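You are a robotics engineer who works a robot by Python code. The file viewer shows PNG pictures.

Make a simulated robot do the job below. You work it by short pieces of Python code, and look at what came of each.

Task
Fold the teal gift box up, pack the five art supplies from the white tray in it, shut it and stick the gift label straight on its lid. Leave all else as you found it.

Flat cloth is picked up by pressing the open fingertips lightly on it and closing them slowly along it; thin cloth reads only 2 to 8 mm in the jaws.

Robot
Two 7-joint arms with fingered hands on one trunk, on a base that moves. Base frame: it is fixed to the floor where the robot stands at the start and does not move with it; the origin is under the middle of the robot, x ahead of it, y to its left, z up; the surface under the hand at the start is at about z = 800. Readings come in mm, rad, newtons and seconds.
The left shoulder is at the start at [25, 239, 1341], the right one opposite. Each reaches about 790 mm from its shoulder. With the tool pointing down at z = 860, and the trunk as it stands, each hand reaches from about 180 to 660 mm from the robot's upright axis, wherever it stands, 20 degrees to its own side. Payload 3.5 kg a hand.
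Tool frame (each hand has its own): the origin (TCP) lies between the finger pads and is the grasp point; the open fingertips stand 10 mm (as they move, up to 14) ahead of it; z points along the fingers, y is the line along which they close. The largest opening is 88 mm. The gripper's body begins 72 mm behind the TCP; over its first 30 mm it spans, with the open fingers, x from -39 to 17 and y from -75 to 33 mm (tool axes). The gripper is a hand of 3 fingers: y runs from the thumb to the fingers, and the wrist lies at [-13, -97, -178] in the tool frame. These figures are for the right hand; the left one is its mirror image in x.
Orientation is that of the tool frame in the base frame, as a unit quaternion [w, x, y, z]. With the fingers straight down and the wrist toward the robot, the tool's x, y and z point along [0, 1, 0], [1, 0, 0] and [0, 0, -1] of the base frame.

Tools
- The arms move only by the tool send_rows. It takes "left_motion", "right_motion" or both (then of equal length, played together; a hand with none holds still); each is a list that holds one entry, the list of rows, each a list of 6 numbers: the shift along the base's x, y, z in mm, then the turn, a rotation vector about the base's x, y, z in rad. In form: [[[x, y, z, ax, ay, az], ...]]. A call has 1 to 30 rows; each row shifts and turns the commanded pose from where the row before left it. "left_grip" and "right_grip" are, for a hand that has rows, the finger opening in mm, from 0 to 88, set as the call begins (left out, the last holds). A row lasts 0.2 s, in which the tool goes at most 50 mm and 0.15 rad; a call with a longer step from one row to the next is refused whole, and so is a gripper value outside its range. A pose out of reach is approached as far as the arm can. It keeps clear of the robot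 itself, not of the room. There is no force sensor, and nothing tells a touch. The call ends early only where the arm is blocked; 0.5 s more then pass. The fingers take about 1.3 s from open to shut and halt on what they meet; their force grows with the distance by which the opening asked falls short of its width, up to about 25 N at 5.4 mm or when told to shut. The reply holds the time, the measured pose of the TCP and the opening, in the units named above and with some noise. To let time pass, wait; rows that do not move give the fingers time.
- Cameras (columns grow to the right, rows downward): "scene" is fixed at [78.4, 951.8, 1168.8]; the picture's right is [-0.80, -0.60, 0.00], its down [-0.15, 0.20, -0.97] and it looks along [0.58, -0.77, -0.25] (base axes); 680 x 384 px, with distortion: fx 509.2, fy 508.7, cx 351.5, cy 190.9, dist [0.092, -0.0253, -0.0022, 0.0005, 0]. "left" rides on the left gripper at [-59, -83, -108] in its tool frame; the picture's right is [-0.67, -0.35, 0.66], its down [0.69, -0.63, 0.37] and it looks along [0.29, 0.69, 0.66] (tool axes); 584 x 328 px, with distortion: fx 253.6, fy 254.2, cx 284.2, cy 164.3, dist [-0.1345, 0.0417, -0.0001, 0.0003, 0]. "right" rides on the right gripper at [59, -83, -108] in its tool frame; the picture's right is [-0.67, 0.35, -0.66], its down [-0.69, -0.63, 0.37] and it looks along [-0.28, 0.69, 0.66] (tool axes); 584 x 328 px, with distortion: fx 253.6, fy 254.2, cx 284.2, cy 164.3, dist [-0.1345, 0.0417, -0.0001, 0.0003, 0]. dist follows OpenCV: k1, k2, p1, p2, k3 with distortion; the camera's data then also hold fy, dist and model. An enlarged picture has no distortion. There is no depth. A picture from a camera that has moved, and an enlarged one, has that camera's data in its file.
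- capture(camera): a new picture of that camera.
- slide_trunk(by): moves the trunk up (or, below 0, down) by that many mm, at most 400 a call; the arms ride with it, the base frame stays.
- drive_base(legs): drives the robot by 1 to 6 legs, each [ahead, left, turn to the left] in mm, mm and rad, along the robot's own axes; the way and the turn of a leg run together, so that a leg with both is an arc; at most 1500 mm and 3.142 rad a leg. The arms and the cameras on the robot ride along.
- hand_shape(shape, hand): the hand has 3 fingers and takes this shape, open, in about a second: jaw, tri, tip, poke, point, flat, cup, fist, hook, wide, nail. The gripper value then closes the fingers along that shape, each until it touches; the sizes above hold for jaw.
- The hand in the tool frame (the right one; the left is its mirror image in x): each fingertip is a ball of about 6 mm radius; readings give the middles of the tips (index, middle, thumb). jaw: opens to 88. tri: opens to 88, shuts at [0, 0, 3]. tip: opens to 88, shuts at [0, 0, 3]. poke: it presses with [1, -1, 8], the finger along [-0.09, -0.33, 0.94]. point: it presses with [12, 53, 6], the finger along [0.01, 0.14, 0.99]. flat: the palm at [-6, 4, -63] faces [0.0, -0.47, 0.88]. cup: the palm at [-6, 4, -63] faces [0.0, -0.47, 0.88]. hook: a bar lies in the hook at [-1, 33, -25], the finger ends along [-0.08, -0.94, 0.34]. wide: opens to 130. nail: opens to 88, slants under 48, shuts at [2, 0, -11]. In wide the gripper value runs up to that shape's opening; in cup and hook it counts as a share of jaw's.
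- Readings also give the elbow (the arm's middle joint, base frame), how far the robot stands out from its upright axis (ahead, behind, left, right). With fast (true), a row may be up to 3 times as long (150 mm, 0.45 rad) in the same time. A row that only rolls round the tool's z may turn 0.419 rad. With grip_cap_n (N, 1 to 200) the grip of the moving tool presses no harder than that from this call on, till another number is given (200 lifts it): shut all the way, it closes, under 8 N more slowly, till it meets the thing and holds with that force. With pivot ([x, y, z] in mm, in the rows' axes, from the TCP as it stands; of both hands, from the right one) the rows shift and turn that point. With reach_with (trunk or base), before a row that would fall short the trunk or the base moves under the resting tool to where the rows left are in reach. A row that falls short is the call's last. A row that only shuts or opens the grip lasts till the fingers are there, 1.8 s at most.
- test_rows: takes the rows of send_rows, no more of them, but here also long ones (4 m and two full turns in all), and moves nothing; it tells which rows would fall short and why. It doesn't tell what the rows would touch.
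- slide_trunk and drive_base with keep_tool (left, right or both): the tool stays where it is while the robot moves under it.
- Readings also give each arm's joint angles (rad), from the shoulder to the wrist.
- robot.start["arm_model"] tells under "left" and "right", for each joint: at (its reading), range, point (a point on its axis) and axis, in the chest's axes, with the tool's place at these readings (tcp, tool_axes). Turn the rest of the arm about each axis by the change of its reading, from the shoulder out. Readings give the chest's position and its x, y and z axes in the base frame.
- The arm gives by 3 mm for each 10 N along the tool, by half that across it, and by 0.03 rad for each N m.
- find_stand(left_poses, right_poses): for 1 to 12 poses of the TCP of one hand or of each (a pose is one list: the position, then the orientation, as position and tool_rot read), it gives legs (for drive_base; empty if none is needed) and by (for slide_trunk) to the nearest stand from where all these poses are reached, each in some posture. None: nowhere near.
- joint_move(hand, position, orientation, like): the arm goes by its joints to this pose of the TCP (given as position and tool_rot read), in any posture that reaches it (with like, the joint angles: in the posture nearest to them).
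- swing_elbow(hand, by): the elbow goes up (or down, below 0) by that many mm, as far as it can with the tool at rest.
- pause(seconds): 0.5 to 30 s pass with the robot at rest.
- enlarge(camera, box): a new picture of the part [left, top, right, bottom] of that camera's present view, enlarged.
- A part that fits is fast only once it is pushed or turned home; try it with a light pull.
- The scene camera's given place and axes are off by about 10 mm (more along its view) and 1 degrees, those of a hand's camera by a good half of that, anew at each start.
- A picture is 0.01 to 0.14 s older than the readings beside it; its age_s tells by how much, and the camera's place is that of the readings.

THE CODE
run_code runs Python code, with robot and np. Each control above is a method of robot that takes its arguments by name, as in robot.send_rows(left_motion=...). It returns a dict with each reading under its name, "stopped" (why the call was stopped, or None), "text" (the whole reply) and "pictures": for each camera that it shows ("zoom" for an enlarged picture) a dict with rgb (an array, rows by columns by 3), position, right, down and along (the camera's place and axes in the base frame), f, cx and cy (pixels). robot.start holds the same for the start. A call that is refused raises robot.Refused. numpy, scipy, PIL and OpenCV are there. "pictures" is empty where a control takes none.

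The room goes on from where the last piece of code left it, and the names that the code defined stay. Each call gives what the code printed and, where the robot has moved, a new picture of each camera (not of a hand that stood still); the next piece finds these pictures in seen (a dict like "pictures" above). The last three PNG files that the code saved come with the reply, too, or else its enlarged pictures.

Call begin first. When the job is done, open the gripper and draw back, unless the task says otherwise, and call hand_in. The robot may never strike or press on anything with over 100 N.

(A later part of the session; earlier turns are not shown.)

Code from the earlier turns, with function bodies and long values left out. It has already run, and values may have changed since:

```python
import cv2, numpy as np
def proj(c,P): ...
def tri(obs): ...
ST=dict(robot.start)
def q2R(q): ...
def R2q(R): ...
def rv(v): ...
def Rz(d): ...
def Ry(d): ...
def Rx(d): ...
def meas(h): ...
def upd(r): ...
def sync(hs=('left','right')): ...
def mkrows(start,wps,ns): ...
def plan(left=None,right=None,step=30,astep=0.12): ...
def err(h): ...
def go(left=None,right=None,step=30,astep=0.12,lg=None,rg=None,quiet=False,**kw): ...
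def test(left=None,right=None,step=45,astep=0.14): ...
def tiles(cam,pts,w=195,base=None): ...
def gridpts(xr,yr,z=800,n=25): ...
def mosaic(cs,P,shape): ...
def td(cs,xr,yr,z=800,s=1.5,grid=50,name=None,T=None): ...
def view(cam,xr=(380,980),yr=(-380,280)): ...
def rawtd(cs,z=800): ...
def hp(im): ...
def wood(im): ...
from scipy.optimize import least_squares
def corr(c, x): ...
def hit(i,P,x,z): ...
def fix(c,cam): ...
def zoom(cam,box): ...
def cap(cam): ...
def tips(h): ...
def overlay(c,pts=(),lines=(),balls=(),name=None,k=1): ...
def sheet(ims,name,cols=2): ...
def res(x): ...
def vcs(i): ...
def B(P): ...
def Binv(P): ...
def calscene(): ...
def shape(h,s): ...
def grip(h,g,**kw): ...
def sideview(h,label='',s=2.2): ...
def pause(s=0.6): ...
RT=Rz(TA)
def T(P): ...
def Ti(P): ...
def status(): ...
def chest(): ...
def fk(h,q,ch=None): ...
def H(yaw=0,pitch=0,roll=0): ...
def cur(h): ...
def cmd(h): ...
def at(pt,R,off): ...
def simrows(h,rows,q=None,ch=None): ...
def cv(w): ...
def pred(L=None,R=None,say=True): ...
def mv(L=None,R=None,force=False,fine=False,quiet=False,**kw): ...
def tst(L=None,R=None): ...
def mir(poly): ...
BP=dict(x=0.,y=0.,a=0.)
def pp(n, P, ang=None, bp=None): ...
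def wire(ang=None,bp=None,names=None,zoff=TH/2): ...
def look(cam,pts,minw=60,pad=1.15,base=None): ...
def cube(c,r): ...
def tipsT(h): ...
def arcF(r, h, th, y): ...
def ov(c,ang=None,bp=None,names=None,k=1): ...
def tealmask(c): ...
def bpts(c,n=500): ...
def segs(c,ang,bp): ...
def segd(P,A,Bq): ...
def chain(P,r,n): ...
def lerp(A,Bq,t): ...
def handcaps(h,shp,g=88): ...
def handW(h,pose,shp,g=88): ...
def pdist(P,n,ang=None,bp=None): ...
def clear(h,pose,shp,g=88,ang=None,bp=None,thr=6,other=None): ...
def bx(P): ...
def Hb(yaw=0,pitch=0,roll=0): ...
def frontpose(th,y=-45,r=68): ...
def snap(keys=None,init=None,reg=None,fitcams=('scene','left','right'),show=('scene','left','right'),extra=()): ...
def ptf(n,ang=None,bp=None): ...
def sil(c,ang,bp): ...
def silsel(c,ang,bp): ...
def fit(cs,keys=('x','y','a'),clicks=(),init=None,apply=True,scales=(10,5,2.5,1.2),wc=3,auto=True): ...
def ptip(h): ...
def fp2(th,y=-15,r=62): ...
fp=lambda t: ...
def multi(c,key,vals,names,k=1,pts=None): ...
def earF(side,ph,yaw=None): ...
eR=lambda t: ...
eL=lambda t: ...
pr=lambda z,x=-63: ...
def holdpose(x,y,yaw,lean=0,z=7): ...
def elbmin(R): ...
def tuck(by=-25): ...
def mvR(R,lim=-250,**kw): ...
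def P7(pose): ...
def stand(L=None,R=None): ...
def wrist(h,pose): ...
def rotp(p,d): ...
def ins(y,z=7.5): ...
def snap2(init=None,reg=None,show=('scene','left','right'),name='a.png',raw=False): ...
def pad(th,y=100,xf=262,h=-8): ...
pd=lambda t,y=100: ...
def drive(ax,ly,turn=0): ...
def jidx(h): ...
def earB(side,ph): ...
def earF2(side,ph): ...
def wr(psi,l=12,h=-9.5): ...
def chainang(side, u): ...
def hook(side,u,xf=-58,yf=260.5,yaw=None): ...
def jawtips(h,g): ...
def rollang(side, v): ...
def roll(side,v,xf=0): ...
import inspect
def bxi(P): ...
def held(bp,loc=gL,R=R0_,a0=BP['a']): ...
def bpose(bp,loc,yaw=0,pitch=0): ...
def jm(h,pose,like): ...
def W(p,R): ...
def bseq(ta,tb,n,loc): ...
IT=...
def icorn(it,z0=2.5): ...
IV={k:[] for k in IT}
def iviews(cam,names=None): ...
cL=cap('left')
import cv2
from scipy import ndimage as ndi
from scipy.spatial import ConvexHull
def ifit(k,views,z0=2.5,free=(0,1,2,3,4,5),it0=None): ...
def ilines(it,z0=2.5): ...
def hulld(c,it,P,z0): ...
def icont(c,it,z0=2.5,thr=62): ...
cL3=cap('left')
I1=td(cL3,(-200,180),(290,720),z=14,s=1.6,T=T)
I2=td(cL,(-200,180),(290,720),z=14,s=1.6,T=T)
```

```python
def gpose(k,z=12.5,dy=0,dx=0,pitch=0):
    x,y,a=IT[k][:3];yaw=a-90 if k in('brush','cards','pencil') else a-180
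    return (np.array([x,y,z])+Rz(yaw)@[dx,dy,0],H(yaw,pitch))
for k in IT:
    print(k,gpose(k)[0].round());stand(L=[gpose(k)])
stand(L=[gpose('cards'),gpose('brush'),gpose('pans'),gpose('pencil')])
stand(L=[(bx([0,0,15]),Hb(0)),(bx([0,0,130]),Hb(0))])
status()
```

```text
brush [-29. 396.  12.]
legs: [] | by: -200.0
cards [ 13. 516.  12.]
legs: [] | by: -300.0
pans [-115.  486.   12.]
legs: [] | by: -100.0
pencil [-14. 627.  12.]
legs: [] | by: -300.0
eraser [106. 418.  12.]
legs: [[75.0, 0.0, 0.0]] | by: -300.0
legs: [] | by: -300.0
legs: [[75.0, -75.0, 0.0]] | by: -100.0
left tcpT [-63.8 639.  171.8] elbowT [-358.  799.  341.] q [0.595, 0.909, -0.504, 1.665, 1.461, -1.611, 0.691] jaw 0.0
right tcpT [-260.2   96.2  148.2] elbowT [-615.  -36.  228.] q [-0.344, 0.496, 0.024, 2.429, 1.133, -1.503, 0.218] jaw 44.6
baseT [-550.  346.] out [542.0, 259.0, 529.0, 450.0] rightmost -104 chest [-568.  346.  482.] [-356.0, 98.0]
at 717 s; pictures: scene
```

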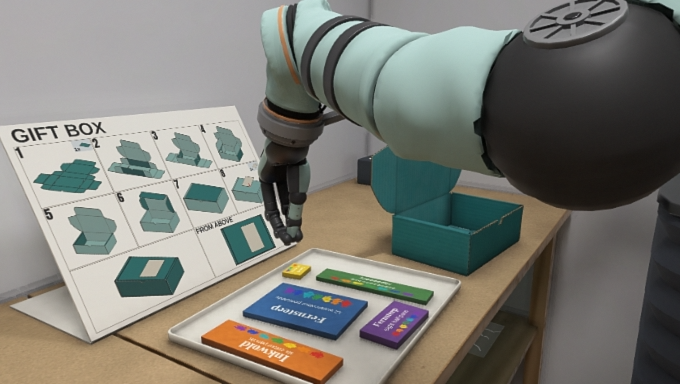

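```python
wR=(np.array([-250,-30,240.]),H(30,0));wL=(np.array([-120,560,260.]),H(-60,0))
pred(L=wL,R=wR)
mv(L=wL,R=wR)
upd(robot.slide_trunk(by=-100));sync();status()
```

```text
pred left elbow end [-379.  817.  350.] min y 802.0 min z 341.0 q [ 0.54  0.98 -0.35  2.    1.83 -1.56  0.17] short 0.0 
pred right elbow end [-595. -138.  316.] min y -138.0 min z 238.0 q [-0.33  0.91  0.47  2.31  1.76 -1.62  0.26] short 0.0 
left [-124.8  558.5  260.9] err [-4.8 -1.5  0.9] [ 0.  -0.1 -0.2] w 0.0 elb [-381.  817.  348.]
right [-253.6  -30.7  239.8] err [-3.6 -0.7 -0.2] [ 0.3 -0.2  0.4] w 44.6 elb [-597. -141.  318.]
left tcpT [-123.5  559.3  163.9] elbowT [-365.  852.  326.] q [0.721, 1.299, -0.616, 2.107, 1.841, -1.178, 0.127] jaw 0.0
right tcpT [-252.9  -30.2  142.3] elbowT [-605. -179.  336.] q [-0.677, 1.272, 0.567, 2.351, 1.714, -1.051, 0.14] jaw 44.6
baseT [-550.  346.] out [460.0, 259.0, 577.0, 595.0] rightmost -249 chest [-547.  345.  381.] [-256.0, 198.0]
at 721 s; pictures: scene, right, left
```

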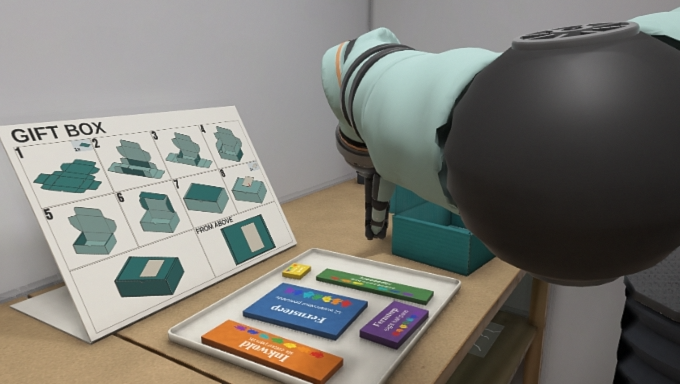

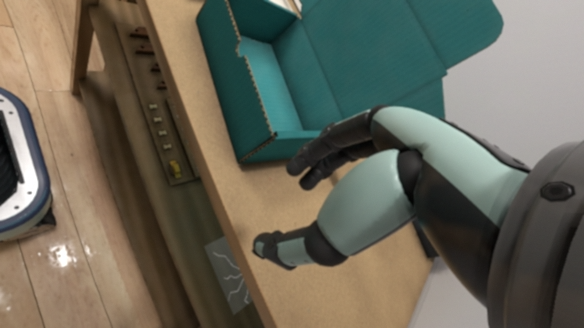

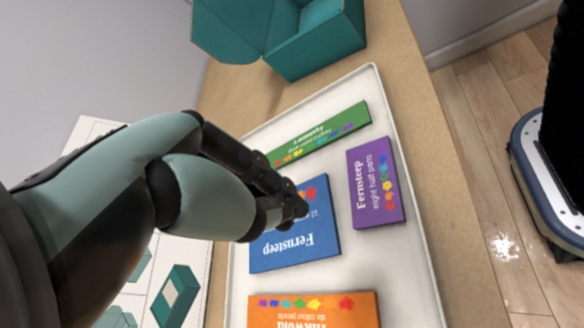

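```python
tuck(-150);status()
upd(robot.swing_elbow(hand='left',by=-80));sync();status()
```

```text
tuck [-605. -179.  336.] -> [-586. -118.  189.]
left tcpT [-123.3  559.5  163.6] elbowT [-368.  852.  325.] q [0.721, 1.299, -0.614, 2.108, 1.843, -1.178, 0.129] jaw 0.0
right tcpT [-252.9  -30.4  142.2] elbowT [-586. -118.  189.] q [-0.304, 0.791, 0.593, 2.377, 1.833, -1.765, 0.271] jaw 44.6
baseT [-550.  346.] out [460.0, 259.0, 578.0, 537.0] rightmost -191 chest [-545.  344.  379.] [-256.0, 198.0]
left tcpT [-123.1  559.4  163.4] elbowT [-370.  827.  246.] q [0.543, 1.035, -0.288, 2.096, 1.841, -1.557, 0.222] jaw 0.0
right tcpT [-252.8  -30.6  141.9] elbowT [-586. -119.  190.] q [-0.304, 0.794, 0.592, 2.377, 1.833, -1.763, 0.272] jaw 44.6
baseT [-550.  346.] out [461.0, 259.0, 558.0, 537.0] rightmost -191 chest [-545.  344.  379.] [-256.0, 198.0]
at 723 s; pictures: scene
```

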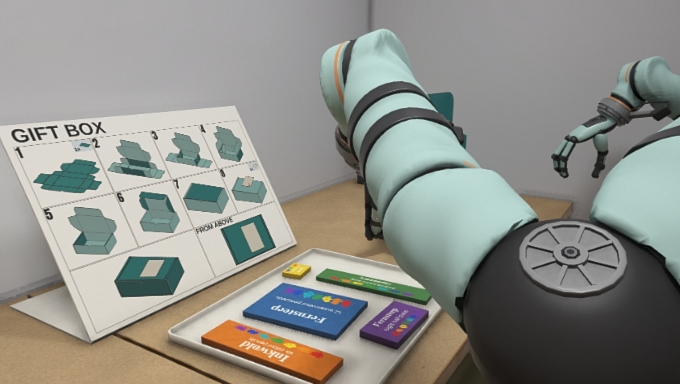

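```python
drive(55,-70,0);status()
shape('left','wide')
def up(p,dz): return (p[0]+[0,0,dz],p[1])
g0=gpose('cards')
place=(bx([0,0,12]),Hb(0))
path=[up(g0,80),g0,up(g0,150),(np.array([-90,380,170.]),H(-50)),(bx([-25,0,150]),Hb(0)),up(place,100),place]
for i in range(1,len(path)+1): pred(L=path[:i])
tst(L=path)
mv(L=up(g0,70),lg=120,fine=True);pause(0.5)
def tipsTool(h): p,R=cur(h);return (tipsT(h)-p)@R
print(tipsTool('left').round(1),ST['left_gripper_width'])
```

```text
left tcpT [-67.1 487.6 163.5] elbowT [-314.  757.  248.] q [0.543, 1.037, -0.291, 2.098, 1.84, -1.555, 0.223] jaw 0.0
right tcpT [-196.4 -102.9  140.6] elbowT [-531. -193.  188.] q [-0.305, 0.792, 0.593, 2.377, 1.831, -1.763, 0.271] jaw 44.6
baseT [-492.  274.] out [460.0, 263.0, 558.0, 537.0] rightmost -263 chest [-489.  273.  380.] [-256.0, 198.0]
pred left elbow end [-259.  702.  226.] min y 702.0 min z 226.0 q [ 0.72  0.82 -0.38  1.46  2.05 -1.75 -0.49] short 0.0 
pred left elbow end [-269.  678.  191.] min y 678.0 min z 191.0 q [ 0.64  0.69 -0.37  1.31  1.91 -1.66 -0.7 ] short 0.0 
pred left elbow end [-246.  715.  262.] min y 678.0 min z 191.0 q [ 0.82  0.91 -0.38  1.53  2.2  -1.83 -0.34] short 0.0 
pred left elbow end [-253.  710.  243.] min y 678.0 min z 191.0 q [ 0.78  0.88 -0.59  2.27  1.52 -1.64  0.85] short 0.0 
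pred left elbow end [-173.  440.  250.] min y 440.0 min z 191.0 q [ 1.23  0.04 -1.09  1.73  1.3  -2.36  2.3 ] short 0.0 
pred left elbow end [-176.  445.  242.] min y 440.0 min z 191.0 q [ 1.2   0.05 -1.14  1.61  1.12 -2.12  2.13] short 0.0 
pred left elbow end [-194.  447.  213.] min y 440.0 min z 191.0 q [ 1.11  0.03 -1.32  1.44  0.87 -1.79  2.05] short 0.0 
pred left elbow end [-194.  447.  213.] min y 440.0 min z 191.0 q [ 1.11  0.03 -1.32  1.44  0.87 -1.79  2.05] short 0.0 
every row is in reach
left fingertips at the last pose, as now bent (base frame): [[544.0, 67.0, 821.0], [545.0, 82.0, 819.0], [413.0, 76.0, 819.0]]
left [ 12.7 515.8  80.2] err [-0.3 -0.2 -2.3] [-0.1 -0.4  0. ] w 120.0 elb [-262.  702.  220.]
[[ -4.6  64.8  -8.6]
 [ 10.4  66.6  -7.5]
 [  1.  -66.2  -8.2]] 120.0
at 729 s; pictures: scene, right, left
```

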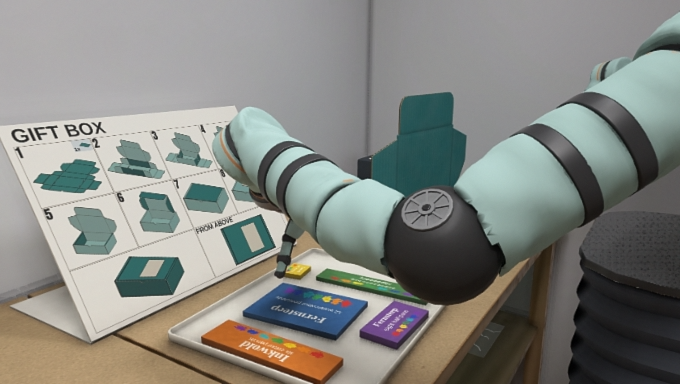

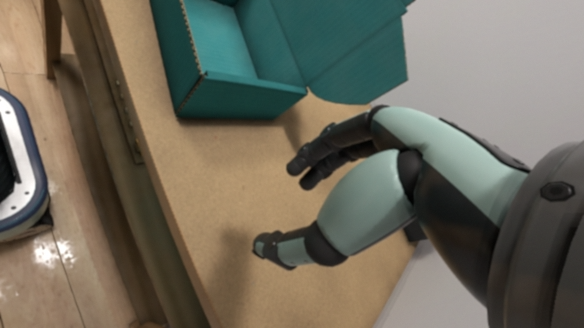

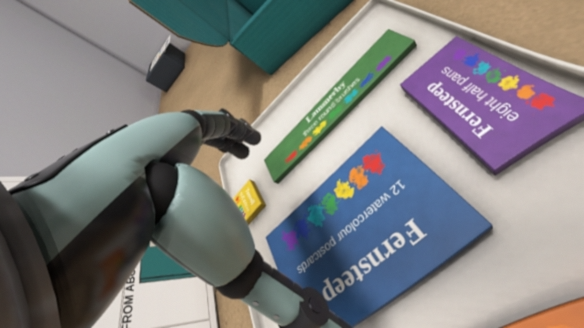

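```python
for g in (110,100):
    mv(L=cmd('left'),lg=g,quiet=True);pause(0.5);print(g,tipsTool('left').round(1).tolist())
mv(L=up(g0,25),lg=118,fine=True);pause(0.5)
c=cap('left');s_=look('scene',cube([13,516,15],[75,70,20]))
sheet([overlay(c,lines=ilines(IT['cards'],3.5),balls=T(tipsT('left'))),overlay(s_,lines=ilines(IT['cards'],3.5),balls=T(tipsT('left')))],'a.png',cols=2)
```

```text
110 [[-5.8, 60.7, -5.0], [8.6, 60.0, -3.4], [-0.0, -61.1, -4.8]]
100 [[-4.8, 54.5, -0.9], [8.9, 56.1, 0.5], [-0.1, -56.7, -2.4]]
left [ 13.1 517.2  38.5] err [0.2 1.2 1. ] [ 0.  -0.3  0. ] w 119.1 elb [-266.  683.  200.]
at 734 s; pictures: scene, left, a.png
```

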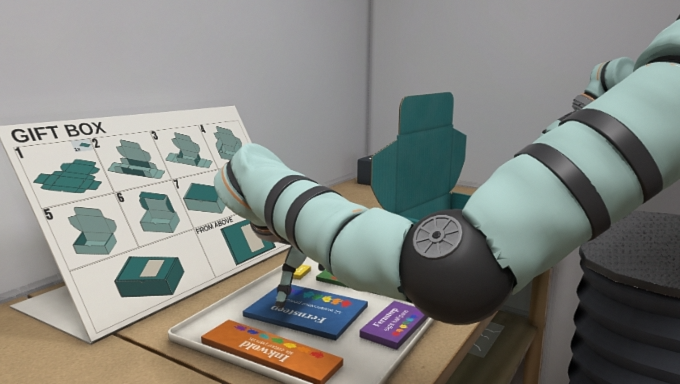

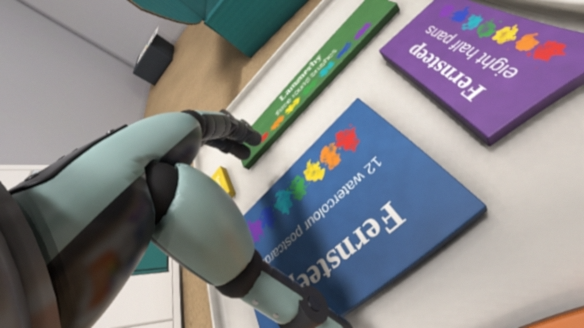

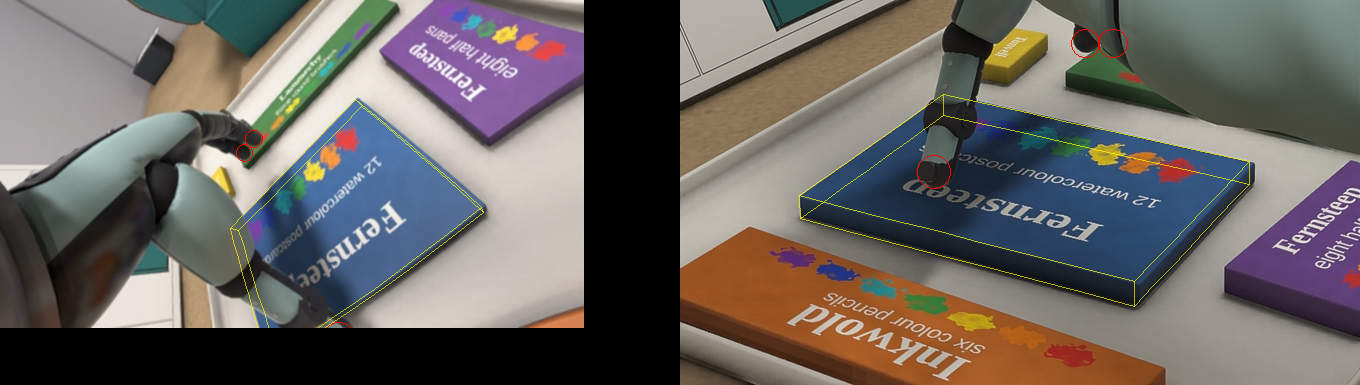

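```python
g0=gpose('cards',z=8)
mv(L=up(g0,8),step=10,quiet=True);mv(L=g0,step=4)
mv(L=g0,lg=108,quiet=True);pause(0.5)
s1=look('scene',cube([13,560,10],[50,30,15]));print(tipsT('left').round(1))
mv(L=g0,lg=90,grip_cap_n=14);pause(0.8);print(ST['left_gripper_width'],tipsT('left').round(1),err('left')[0]@RT)
s2=look('scene',cube([13,560,10],[50,30,15]))
mv(L=up(g0,25),step=6);pause(0.3)
s3=look('scene',cube([13,516,25],[75,70,20]))
sheet([s1,s2,s3,cap('left')],'a.png',cols=2)
```

```text
left [ 11.8 514.8   7.8] err [-1.2 -1.1 -0.2] [-0.1 -0.4  0. ] w 119.1 elb [-271.  676.  187.]
[[ 13.2 455.9  11.8]
 [ 27.5 457.1  11.1]
 [  4.2 575.7  11.2]]
left [ 12.1 514.4   8.2] err [-0.9 -1.6  0.2] [-0.1 -0.4  0. ] w 103.4 elb [-270.  677.  192.]
102.5 [[ 14.1 457.9  10.6]
 [ 27.8 459.8   8.9]
 [  5.  571.8  10.1]] [-0.889 -1.264  0.3  ]
left [ 11.9 515.9  33.4] err [-1.1 -0.   0.4] [-0.2  0.1  0. ] w 102.0 elb [-266.  685.  200.]
Traceback (most recent call last):
  File "code163", line 7, in <module>
    mv(L=up(g0,25),step=6);pause(0.3)
                           ~~~~~^^^^^
  File "code17", line 2, in pause
    def pause(s=0.6): return upd(robot.pause(seconds=s))
                                 ~~~~~~~~~~~^^^^^^^^^^^
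Refused: 0.3 is not a number from 0.5 to 30
at 741 s; pictures: scene, left, 1079_zoom.png, 1083_zoom.png
```

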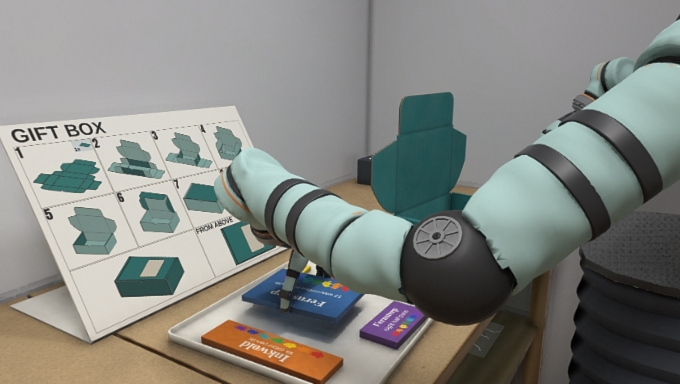

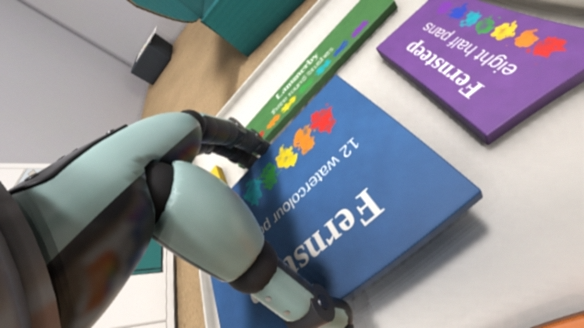

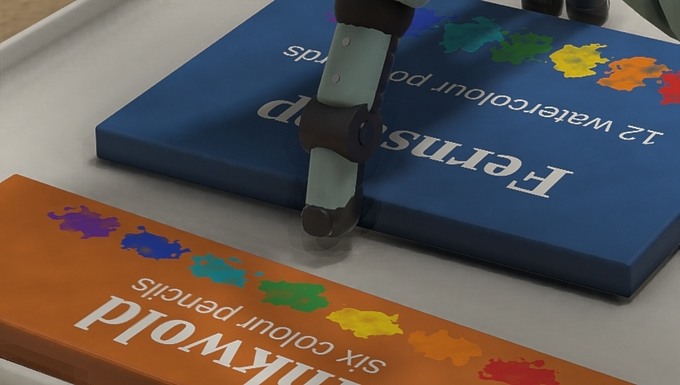

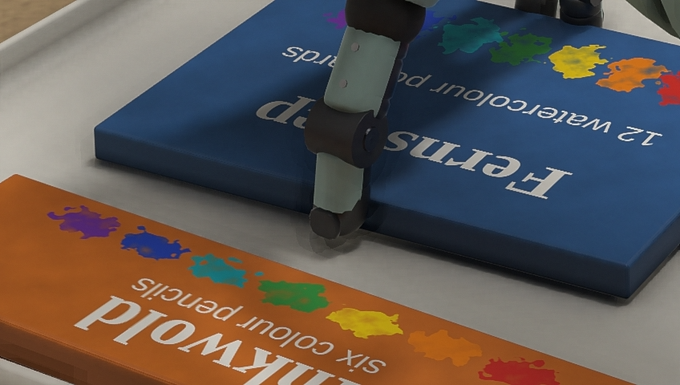

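```python
HELD={}
def grabbed(k,pose,z0=3.5): HELD['k']=k;HELD['C']=(icorn(IT[k],z0)-pose[0])@pose[1]
def heldC(pose=None):
    p,R=pose or cur('left');return HELD['C']@R.T+p
def clines(C):
    C=T(C);return [C[[0,1,2,3,0]],C[[4,5,6,7,4]]]+[C[[i,i+4]] for i in range(4)]
grabbed('cards',g0)
mv(L=up(g0,60),step=12);pause(0.5)
c=cap('left');s_=look('scene',heldC(),pad=1.4)
sheet([overlay(c,lines=clines(heldC())),overlay(s_,lines=clines(heldC()))],'a.png',cols=2)
for z in (150,110,80,50,25,7.5):
    for dx in (0,-3): print(z,dx,clear('left',(bx([dx,0,z]),Hb(0)),'jaw',112,thr=8))
```

```text
left [ 13.5 516.7  70.2] err [0.5 0.7 2.2] [-0.2  0.1  0. ] w 101.8 elb [-264.  697.  218.]
150 0 index-lid:5 middle-lid:5
150 -3 index-lid:8 middle-lid:8
110 0 index-lid:5 middle-lid:5
110 -3 index-lid:8 middle-lid:8
80 0 index-lid:5 middle-lid:5
80 -3 index-lid:8 middle-lid:8 thumb-F:8
50 0 index-B:4 index-lid:8 middle-B:4 middle-lid:8
50 -3 index-B:7 middle-B:7 thumb-F:6
25 0 index-B:4 middle-B:4 thumb-F:8
25 -3 index-B:7 middle-B:7 thumb-F:5
7.5 0 index-B:3 index-bot:-3 index-table:-0 middle-B:3 middle-bot:-3 thumb-F:7 thumb-bot:-2
7.5 -3 index-B:6 index-bot:-3 index-table:-0 middle-B:6 middle-bot:-3 thumb-F:4 thumb-bot:-2
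at 742 s; pictures: scene, left, a.png
```

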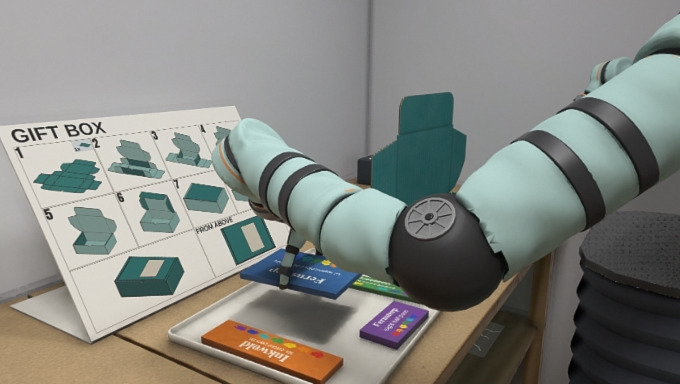

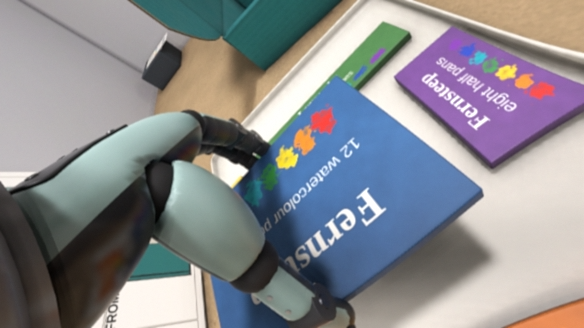

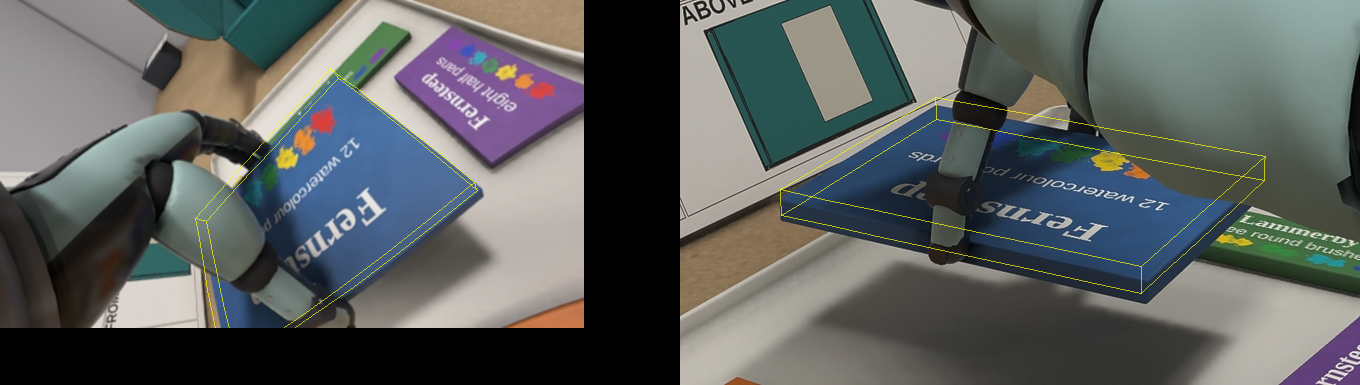

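```python
via=(np.array([-100,380,150.]),H(-50))
mv(L=[up(g0,120),via,(bx([-30,0,130]),Hb(0))],step=25,astep=0.1)
mv(L=(bx([-1.5,0,100]),Hb(0)),step=12,fine=True)
cs=snap2()
```

```text
left [-104.2  136.2  131.3] err [-0.4 -2.1  1.3] [-0.1  0.4 -0.2] w 101.6 elb [-185.  441.  235.]
left [-73.7 137.1 100.2] err [1.7 2.2 0.2] [-0.3  0.2  0.1] w 101.6 elb [-182.  448.  236.]
at 749 s; pictures: scene, left, a.png
```

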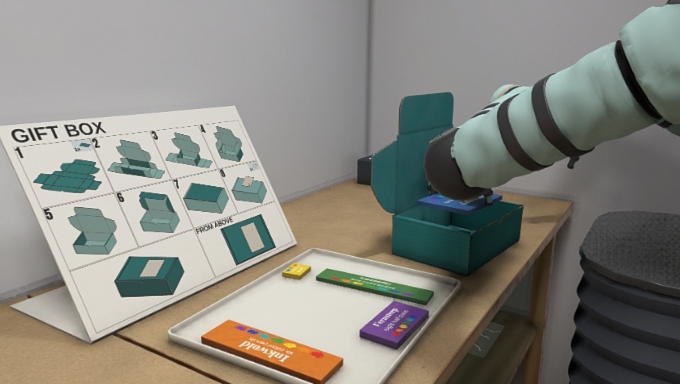

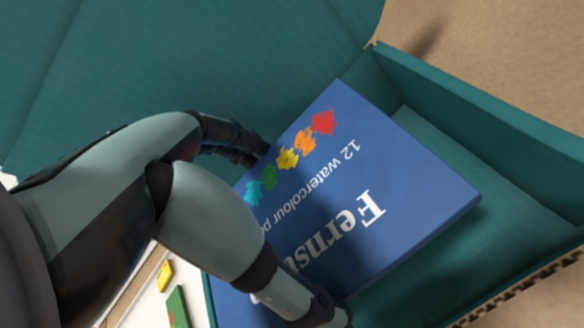

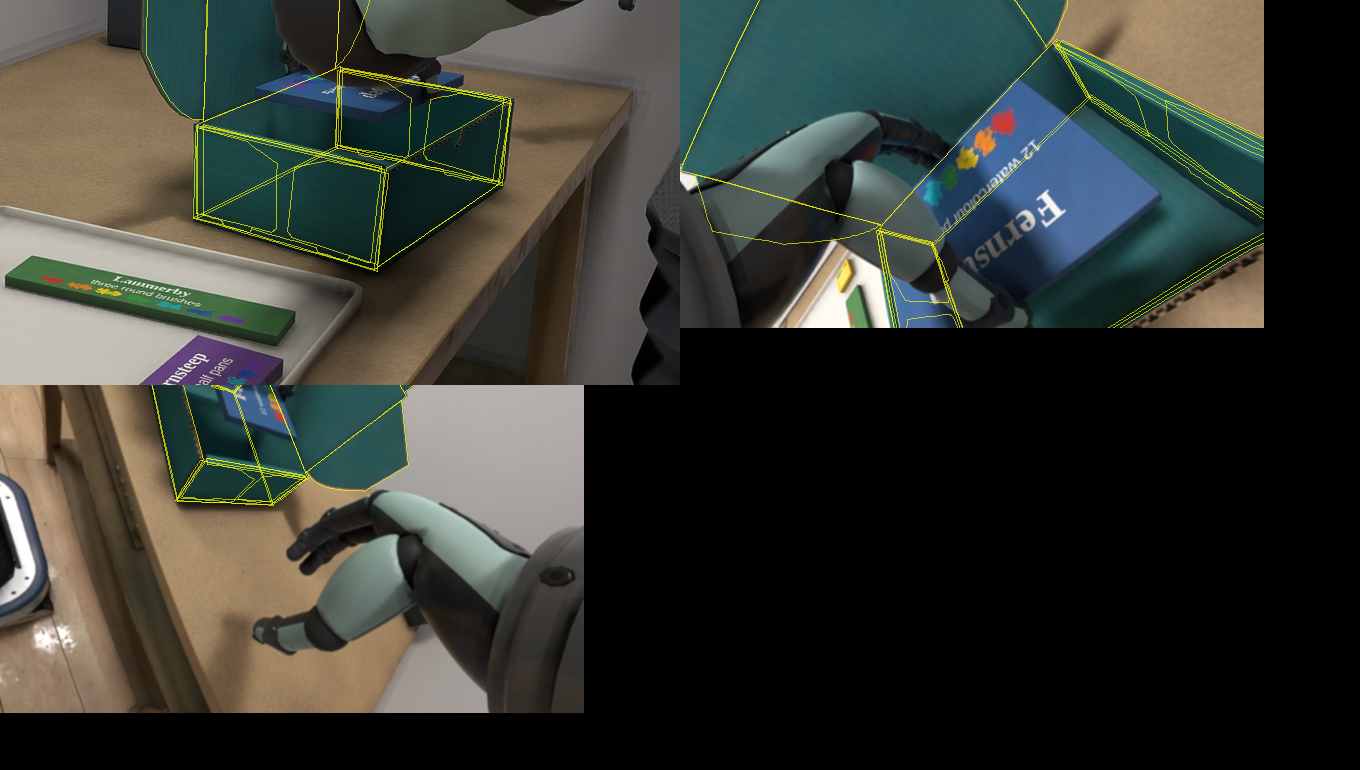

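```python
pl=lambda z,x=-2.5,y=0:(bx([x,y,z]),Hb(0))
mv(L=pl(50),step=12,quiet=True);mv(L=pl(16),step=10);mv(L=pl(8.5),step=3);pause(0.5);print(err('left')[0]@RT)
c1=cap('left')
mv(L=pl(8.5),lg=110);pause(0.5)
mv(L=pl(30),step=6,quiet=True);mv(L=pl(105),step=15)
cs=snap2(raw=True)
```

```text
left [-76.  138.1  16.1] err [0.4 3.1 0.1] [-0.3  0.2  0.1] w 101.6 elb [-196.  449.  210.]
left [-73.6 136.5   8.9] err [2.9 1.6 0.4] [-0.3 -0.2  0.1] w 101.6 elb [-196.  450.  208.]
[2.776 1.468 0.3  ]
left [-75.5 136.2   7.6] err [ 0.9  1.3 -0.9] [-0.2  0.1  0.1] w 110.6 elb [-196.  450.  208.]
left [-75.3 136.2 105.7] err [1.1 1.2 0.7] [-0.2  0.1  0.1] w 110.9 elb [-180.  445.  234.]
at 758 s; pictures: scene, left, a.png
```

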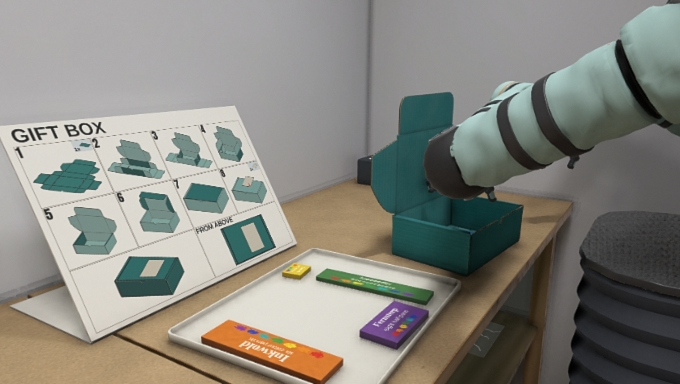

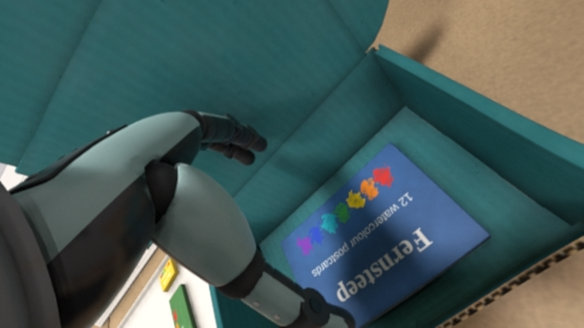

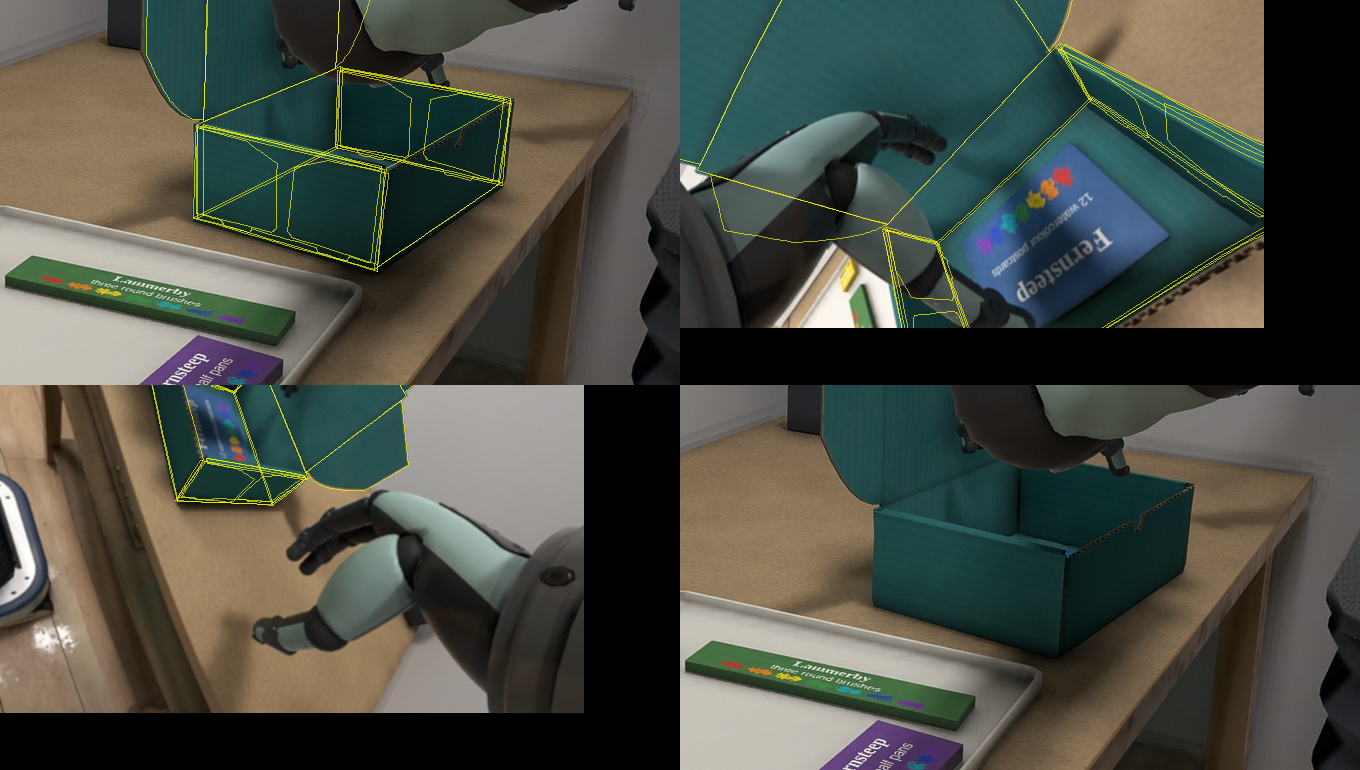

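```python
g0=gpose('brush',z=14)
mv(L=[(bx([-35,0,130]),Hb(0)),(np.array([-100,350,140.]),H(-50))],step=30)
shape('left','jaw')
mv(L=up(g0,50),lg=35,fine=True);pause(0.5);print(tipsTool('left').round(1))
mv(L=up(g0,20),lg=50,fine=True);pause(0.5);print(tipsTool('left').round(1))
c=cap('left');s_=look('scene',icorn(IT['brush']),pad=1.3)
sheet([overlay(c,lines=ilines(IT['brush'],3.5),balls=T(tipsT('left'))),overlay(s_,lines=ilines(IT['brush'],3.5),balls=T(tipsT('left')))],'a.png',cols=2)
```

```text
left [-99.4 353.4 139.7] err [ 0.6  3.4 -0.3] [0.1 0.2 0.3] w 110.9 elb [-235.  706.  264.]
left [-27.3 396.4  64.6] err [1.6 0.7 0.6] [ 0.2 -0.4 -0.3] w 35.7 elb [-236.  693.  248.]
[[ -5.6  24.3   2.9]
 [  9.6  22.5   2.4]
 [ -0.2 -24.1   2.4]]
left [-27.9 394.   32.9] err [ 0.9 -1.7 -1.1] [ 0.  -0.1  0.3] w 48.2 elb [-238.  687.  232.]
[[ -5.   30.2   2.2]
 [  8.5  31.    2.4]
 [  0.1 -30.4   2. ]]
at 765 s; pictures: scene, left, a.png
```

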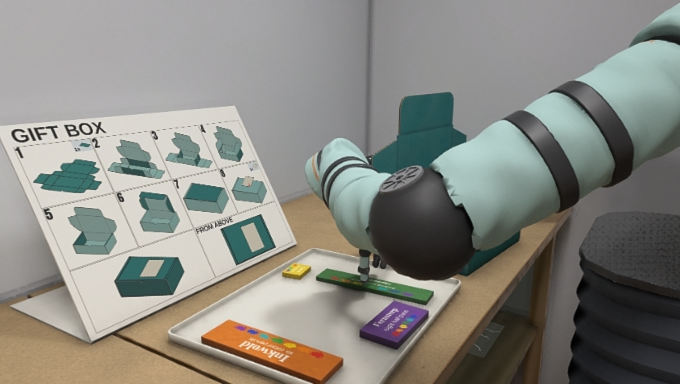

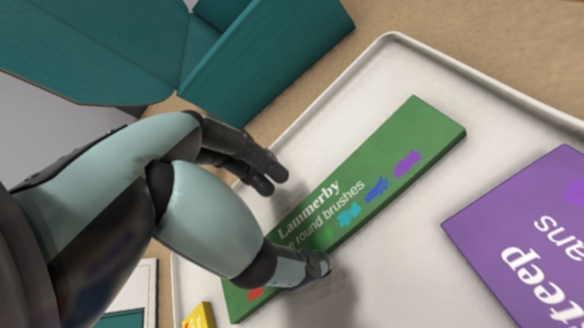

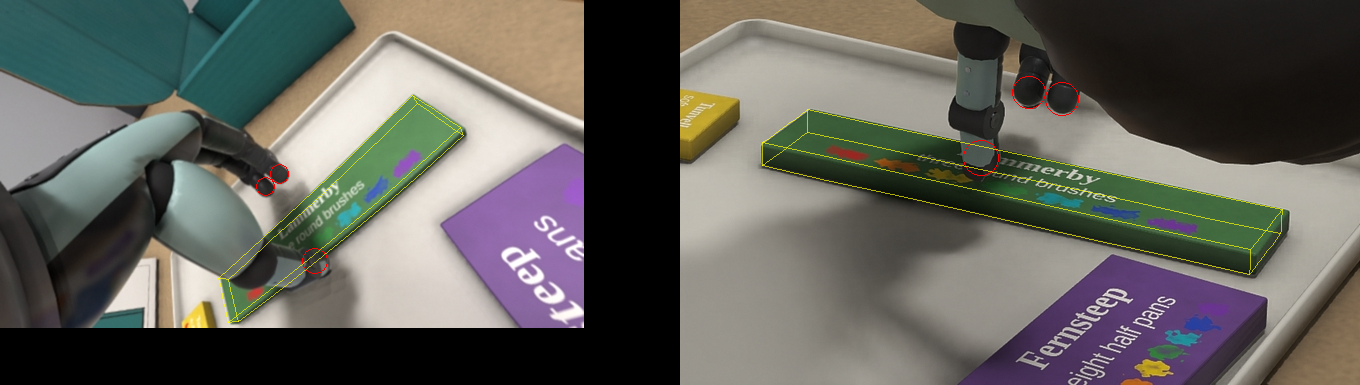

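```python
g0=gpose('brush',z=12.3,dy=-1)
mv(L=up(g0,6),step=8,quiet=True);mv(L=g0,step=3);pause(0.5)
s1=look('scene',cube([-29,400,10],[40,25,15]));print(tipsT('left').round(1))
mv(L=g0,lg=20,grip_cap_n=14);pause(1);print(ST['left_gripper_width'],tipsT('left').round(1),err('left')[0]@RT)
grabbed('brush',g0)
mv(L=up(g0,40),step=8);pause(0.5)
c=cap('left');s_=look('scene',heldC(),pad=1.3)
sheet([s1,overlay(s_,lines=clines(heldC())),overlay(c,lines=clines(heldC()))],'a.png',cols=2)
```

```text
left [-29.8 393.2  13.7] err [ 0.  -2.4  1.4] [ 0.  -0.1  0.3] w 48.4 elb [-243.  681.  225.]
[[-31.7 361.4   9.9]
 [-17.6 364.2  11.3]
 [-33.9 424.5  12. ]]
left [-30.1 393.7  12.8] err [-0.2 -2.   0.5] [-0.1 -0.1  0.4] w 31.8 elb [-243.  681.  225.]
31.8 [[-33.3 371.6   9.6]
 [-18.5 373.2   8.9]
 [-31.8 416.7  10.7]] [-0.209 -1.966  0.4  ]
left [-30.6 394.2  51.2] err [-0.8 -1.4 -1.1] [-0.1 -0.1  0.4] w 31.8 elb [-235.  693.  238.]
at 771 s; pictures: scene, left, a.png
```

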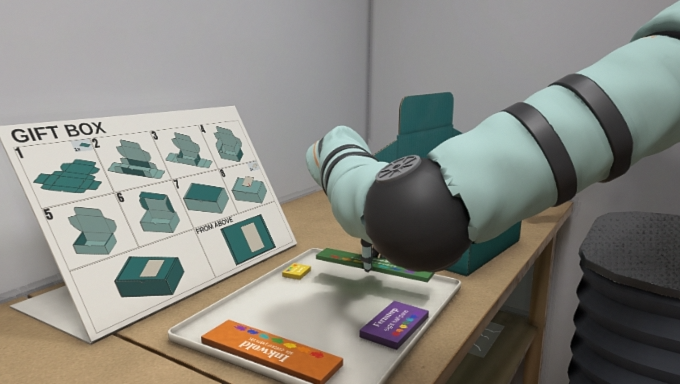

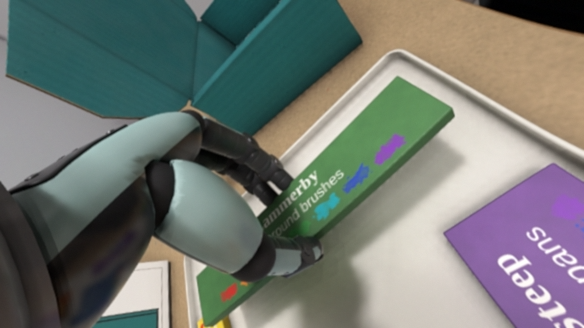

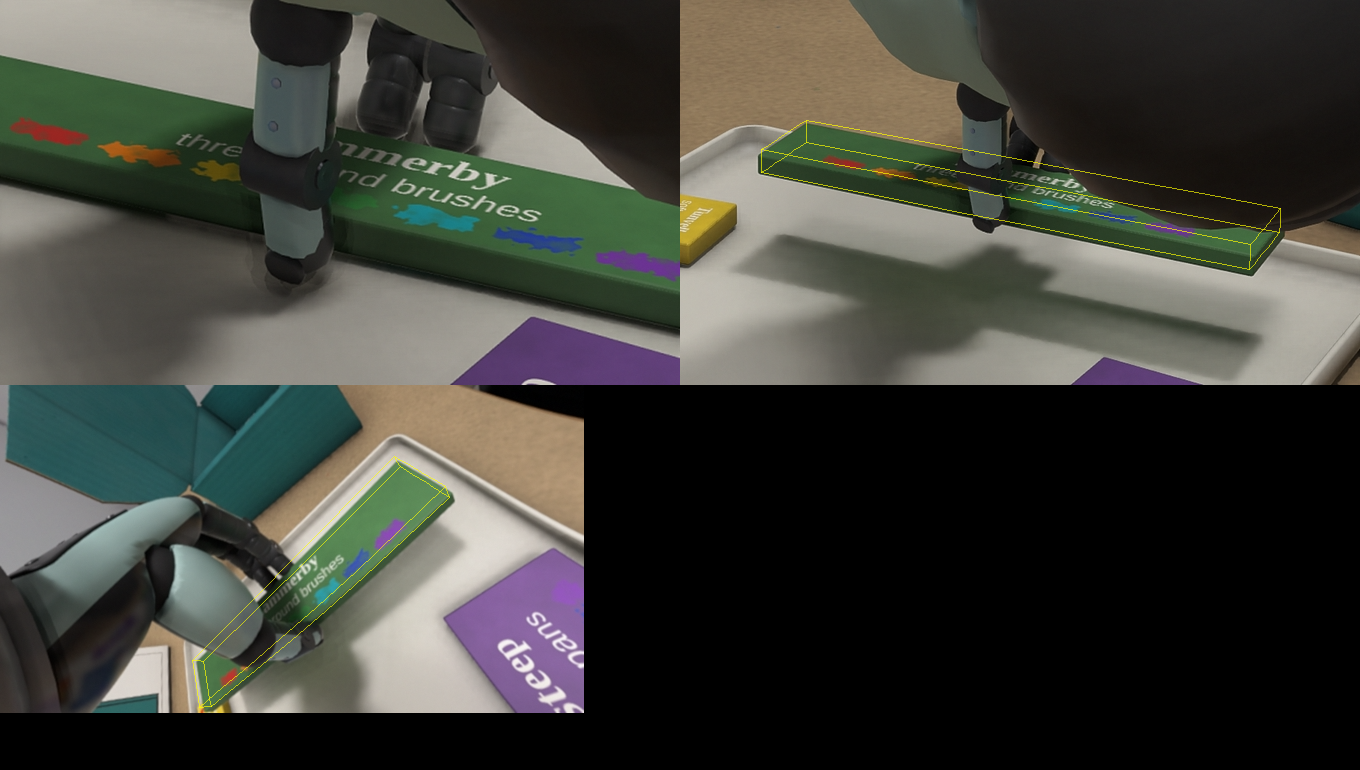

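```python
mv(L=[(np.array([-45,400,130.]),g0[1]),via,(bx([-20,0,130]),Hb(0))],step=25,astep=0.1)
mv(L=pl(90,30,-1),step=15,fine=True)
c0=cap('left');o0=overlay(c0,lines=wire()+clines(heldC()))
print([bxi(v).round(1) for v in heldC()])
mv(L=pl(30,30,-1),step=12);mv(L=pl(21.5,30,-1),step=3);pause(0.5);print(err('left')[0]@RT)
c1=cap('left')
mv(L=pl(21.5,30,-1),lg=46);pause(0.6)
mv(L=pl(40,30,-1),step=6,quiet=True);mv(L=pl(105,0,0),step=15)
sheet([o0,c1,ov(cap('left')),ov(cap('right'))],'a.png',cols=2)
```

```text
left [-92.3 134.8 129.9] err [ 1.5 -2.3 -0.1] [ 0.2  0.2 -0.1] w 31.7 elb [-167.  442.  268.]
left [-45.6 131.4  93. ] err [-1.3  1.4  3. ] [-0.4 -0.1  0.4] w 31.1 elb [-168.  445.  263.]
[array([10.8, 94.5, 83.5]), array([ 12.2, -92.4,  84.8]), array([ 46.3, -92.2,  84.9]), array([44.9, 94.7, 83.6]), array([10.8, 94.5, 92.6]), array([ 12.1, -92.4,  93.9]), array([ 46.3, -92.1,  94. ]), array([44.9, 94.8, 92.7])]
left [-44.4 130.1  32.8] err [-0.1  0.   2.8] [-0.4 -0.1  0.3] w 31.1 elb [-180.  439.  238.]
left [-44.5 130.2  23.9] err [-0.1  0.2  2.4] [-0.4 -0.1  0.4] w 31.0 elb [-182.  439.  236.]
[-0.053  0.047  2.4  ]
left [-44.4 130.1  23.9] err [-0.1  0.   2.4] [-0.4 -0.1  0.4] w 47.5 elb [-182.  439.  236.]
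left [-74.4 134.9 106.7] err [-0.5  0.2  1.7] [-0.4 -0.1  0.4] w 46.2 elb [-163.  447.  255.]
at 786 s; pictures: scene, left, a.png
```

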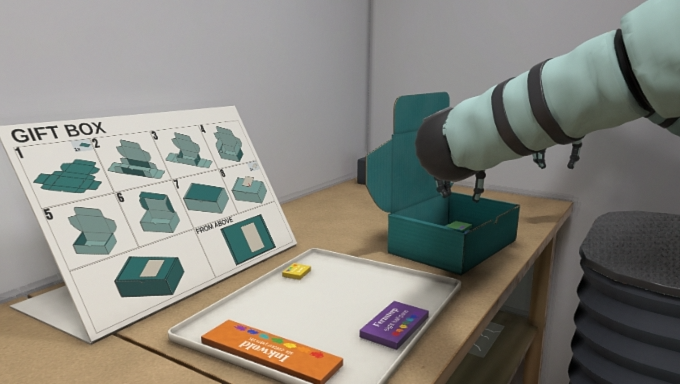

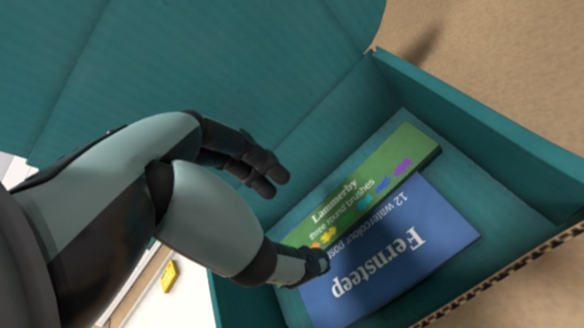

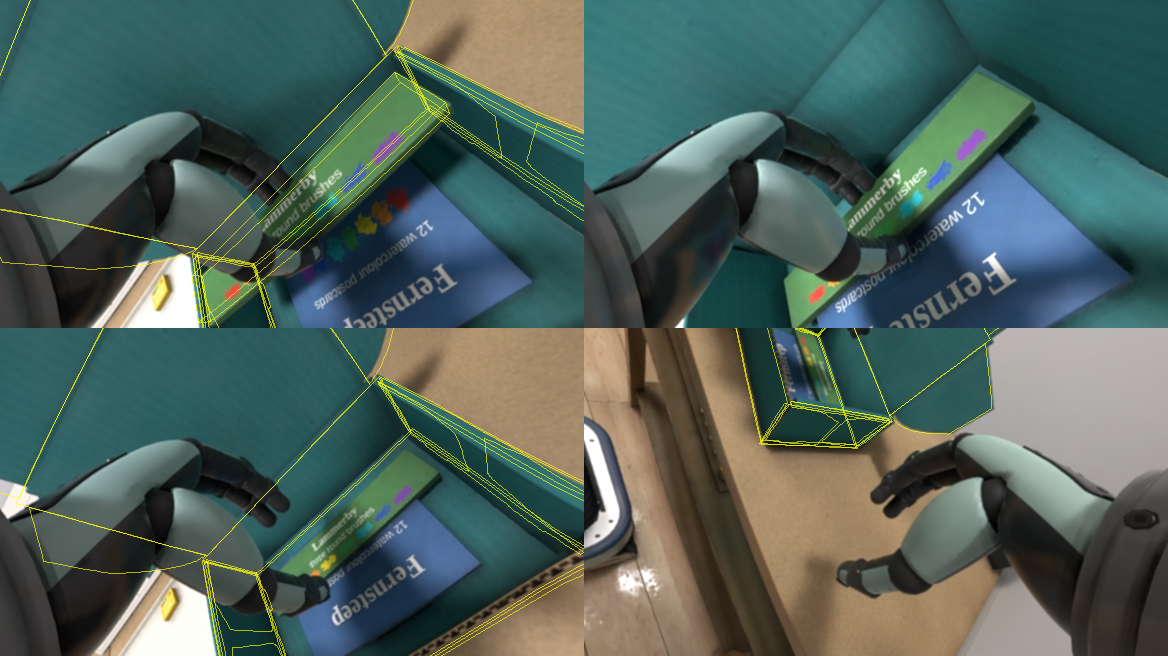

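```python
mv(L=[(bx([-35,0,130]),Hb(0)),(np.array([-100,400,140.]),H(-50))],step=30)
def bodyC(b,h=76.5):
    return np.array([[b[0],b[1],0]+Rz(b[2])@[sx*77.7,sy*116.9,z] for z in (0,h) for sx,sy in((1,1),(-1,1),(-1,-1),(1,-1))])
def bfit(cs,gate=10,apply=True):
    b=np.array([BP['x'],BP['y'],BP['a']]);b_0=b.copy();Ps=[bpts(c,600) for c in cs]
    def dist(c,b,P):
        uv=proj(c,T(bodyC(b)));
        if not np.isfinite(uv).all(): return np.full(len(P),99.)
        eq=ConvexHull(uv).equations
        return (P@eq[:,:2].T+eq[:,2]).max(1)*np.linalg.norm(T([b[0],b[1],0])-c['position'])/c['f']
    for sc,gt in((4,gate),(2,gate/2),(1,3)):
        sel=[P[abs(dist(c,b,P))<gt] for c,P in zip(cs,Ps)]
        fn=lambda x:np.concatenate([dist(c,x-100,P) for c,P in zip(cs,sel)]+[0.05*(x-100-b_0)])
        s_=least_squares(fn,b+100,loss='cauchy',f_scale=sc);b=s_.x-100
    print('bfit',b.round(1),'d',(b-b_0).round(1),'med',np.median(abs(s_.fun)).round(2),[len(P) for P in sel])
    if apply: BP.update(x=b[0],y=b[1],a=b[2])
def bviews(cams=('scene','left','right')): return [look(k,bodyC([BP['x'],BP['y'],BP['a']]),pad=1.25) for k in cams]
vs=bviews();bfit(vs);sheet([ov(c) for c in vs],'a.png',cols=2)
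```

```text
left [-100.4  403.   140.7] err [-0.4  3.   0.7] [-0.2 -0.1  0.3] w 46.2 elb [-270.  748.  294.]
bfit [-65.2 133.3  -7.3] d [ 8.8 -1.3 -0.3] med 0.79 [219, 350, 233]
at 790 s; pictures: scene, left, a.png
```

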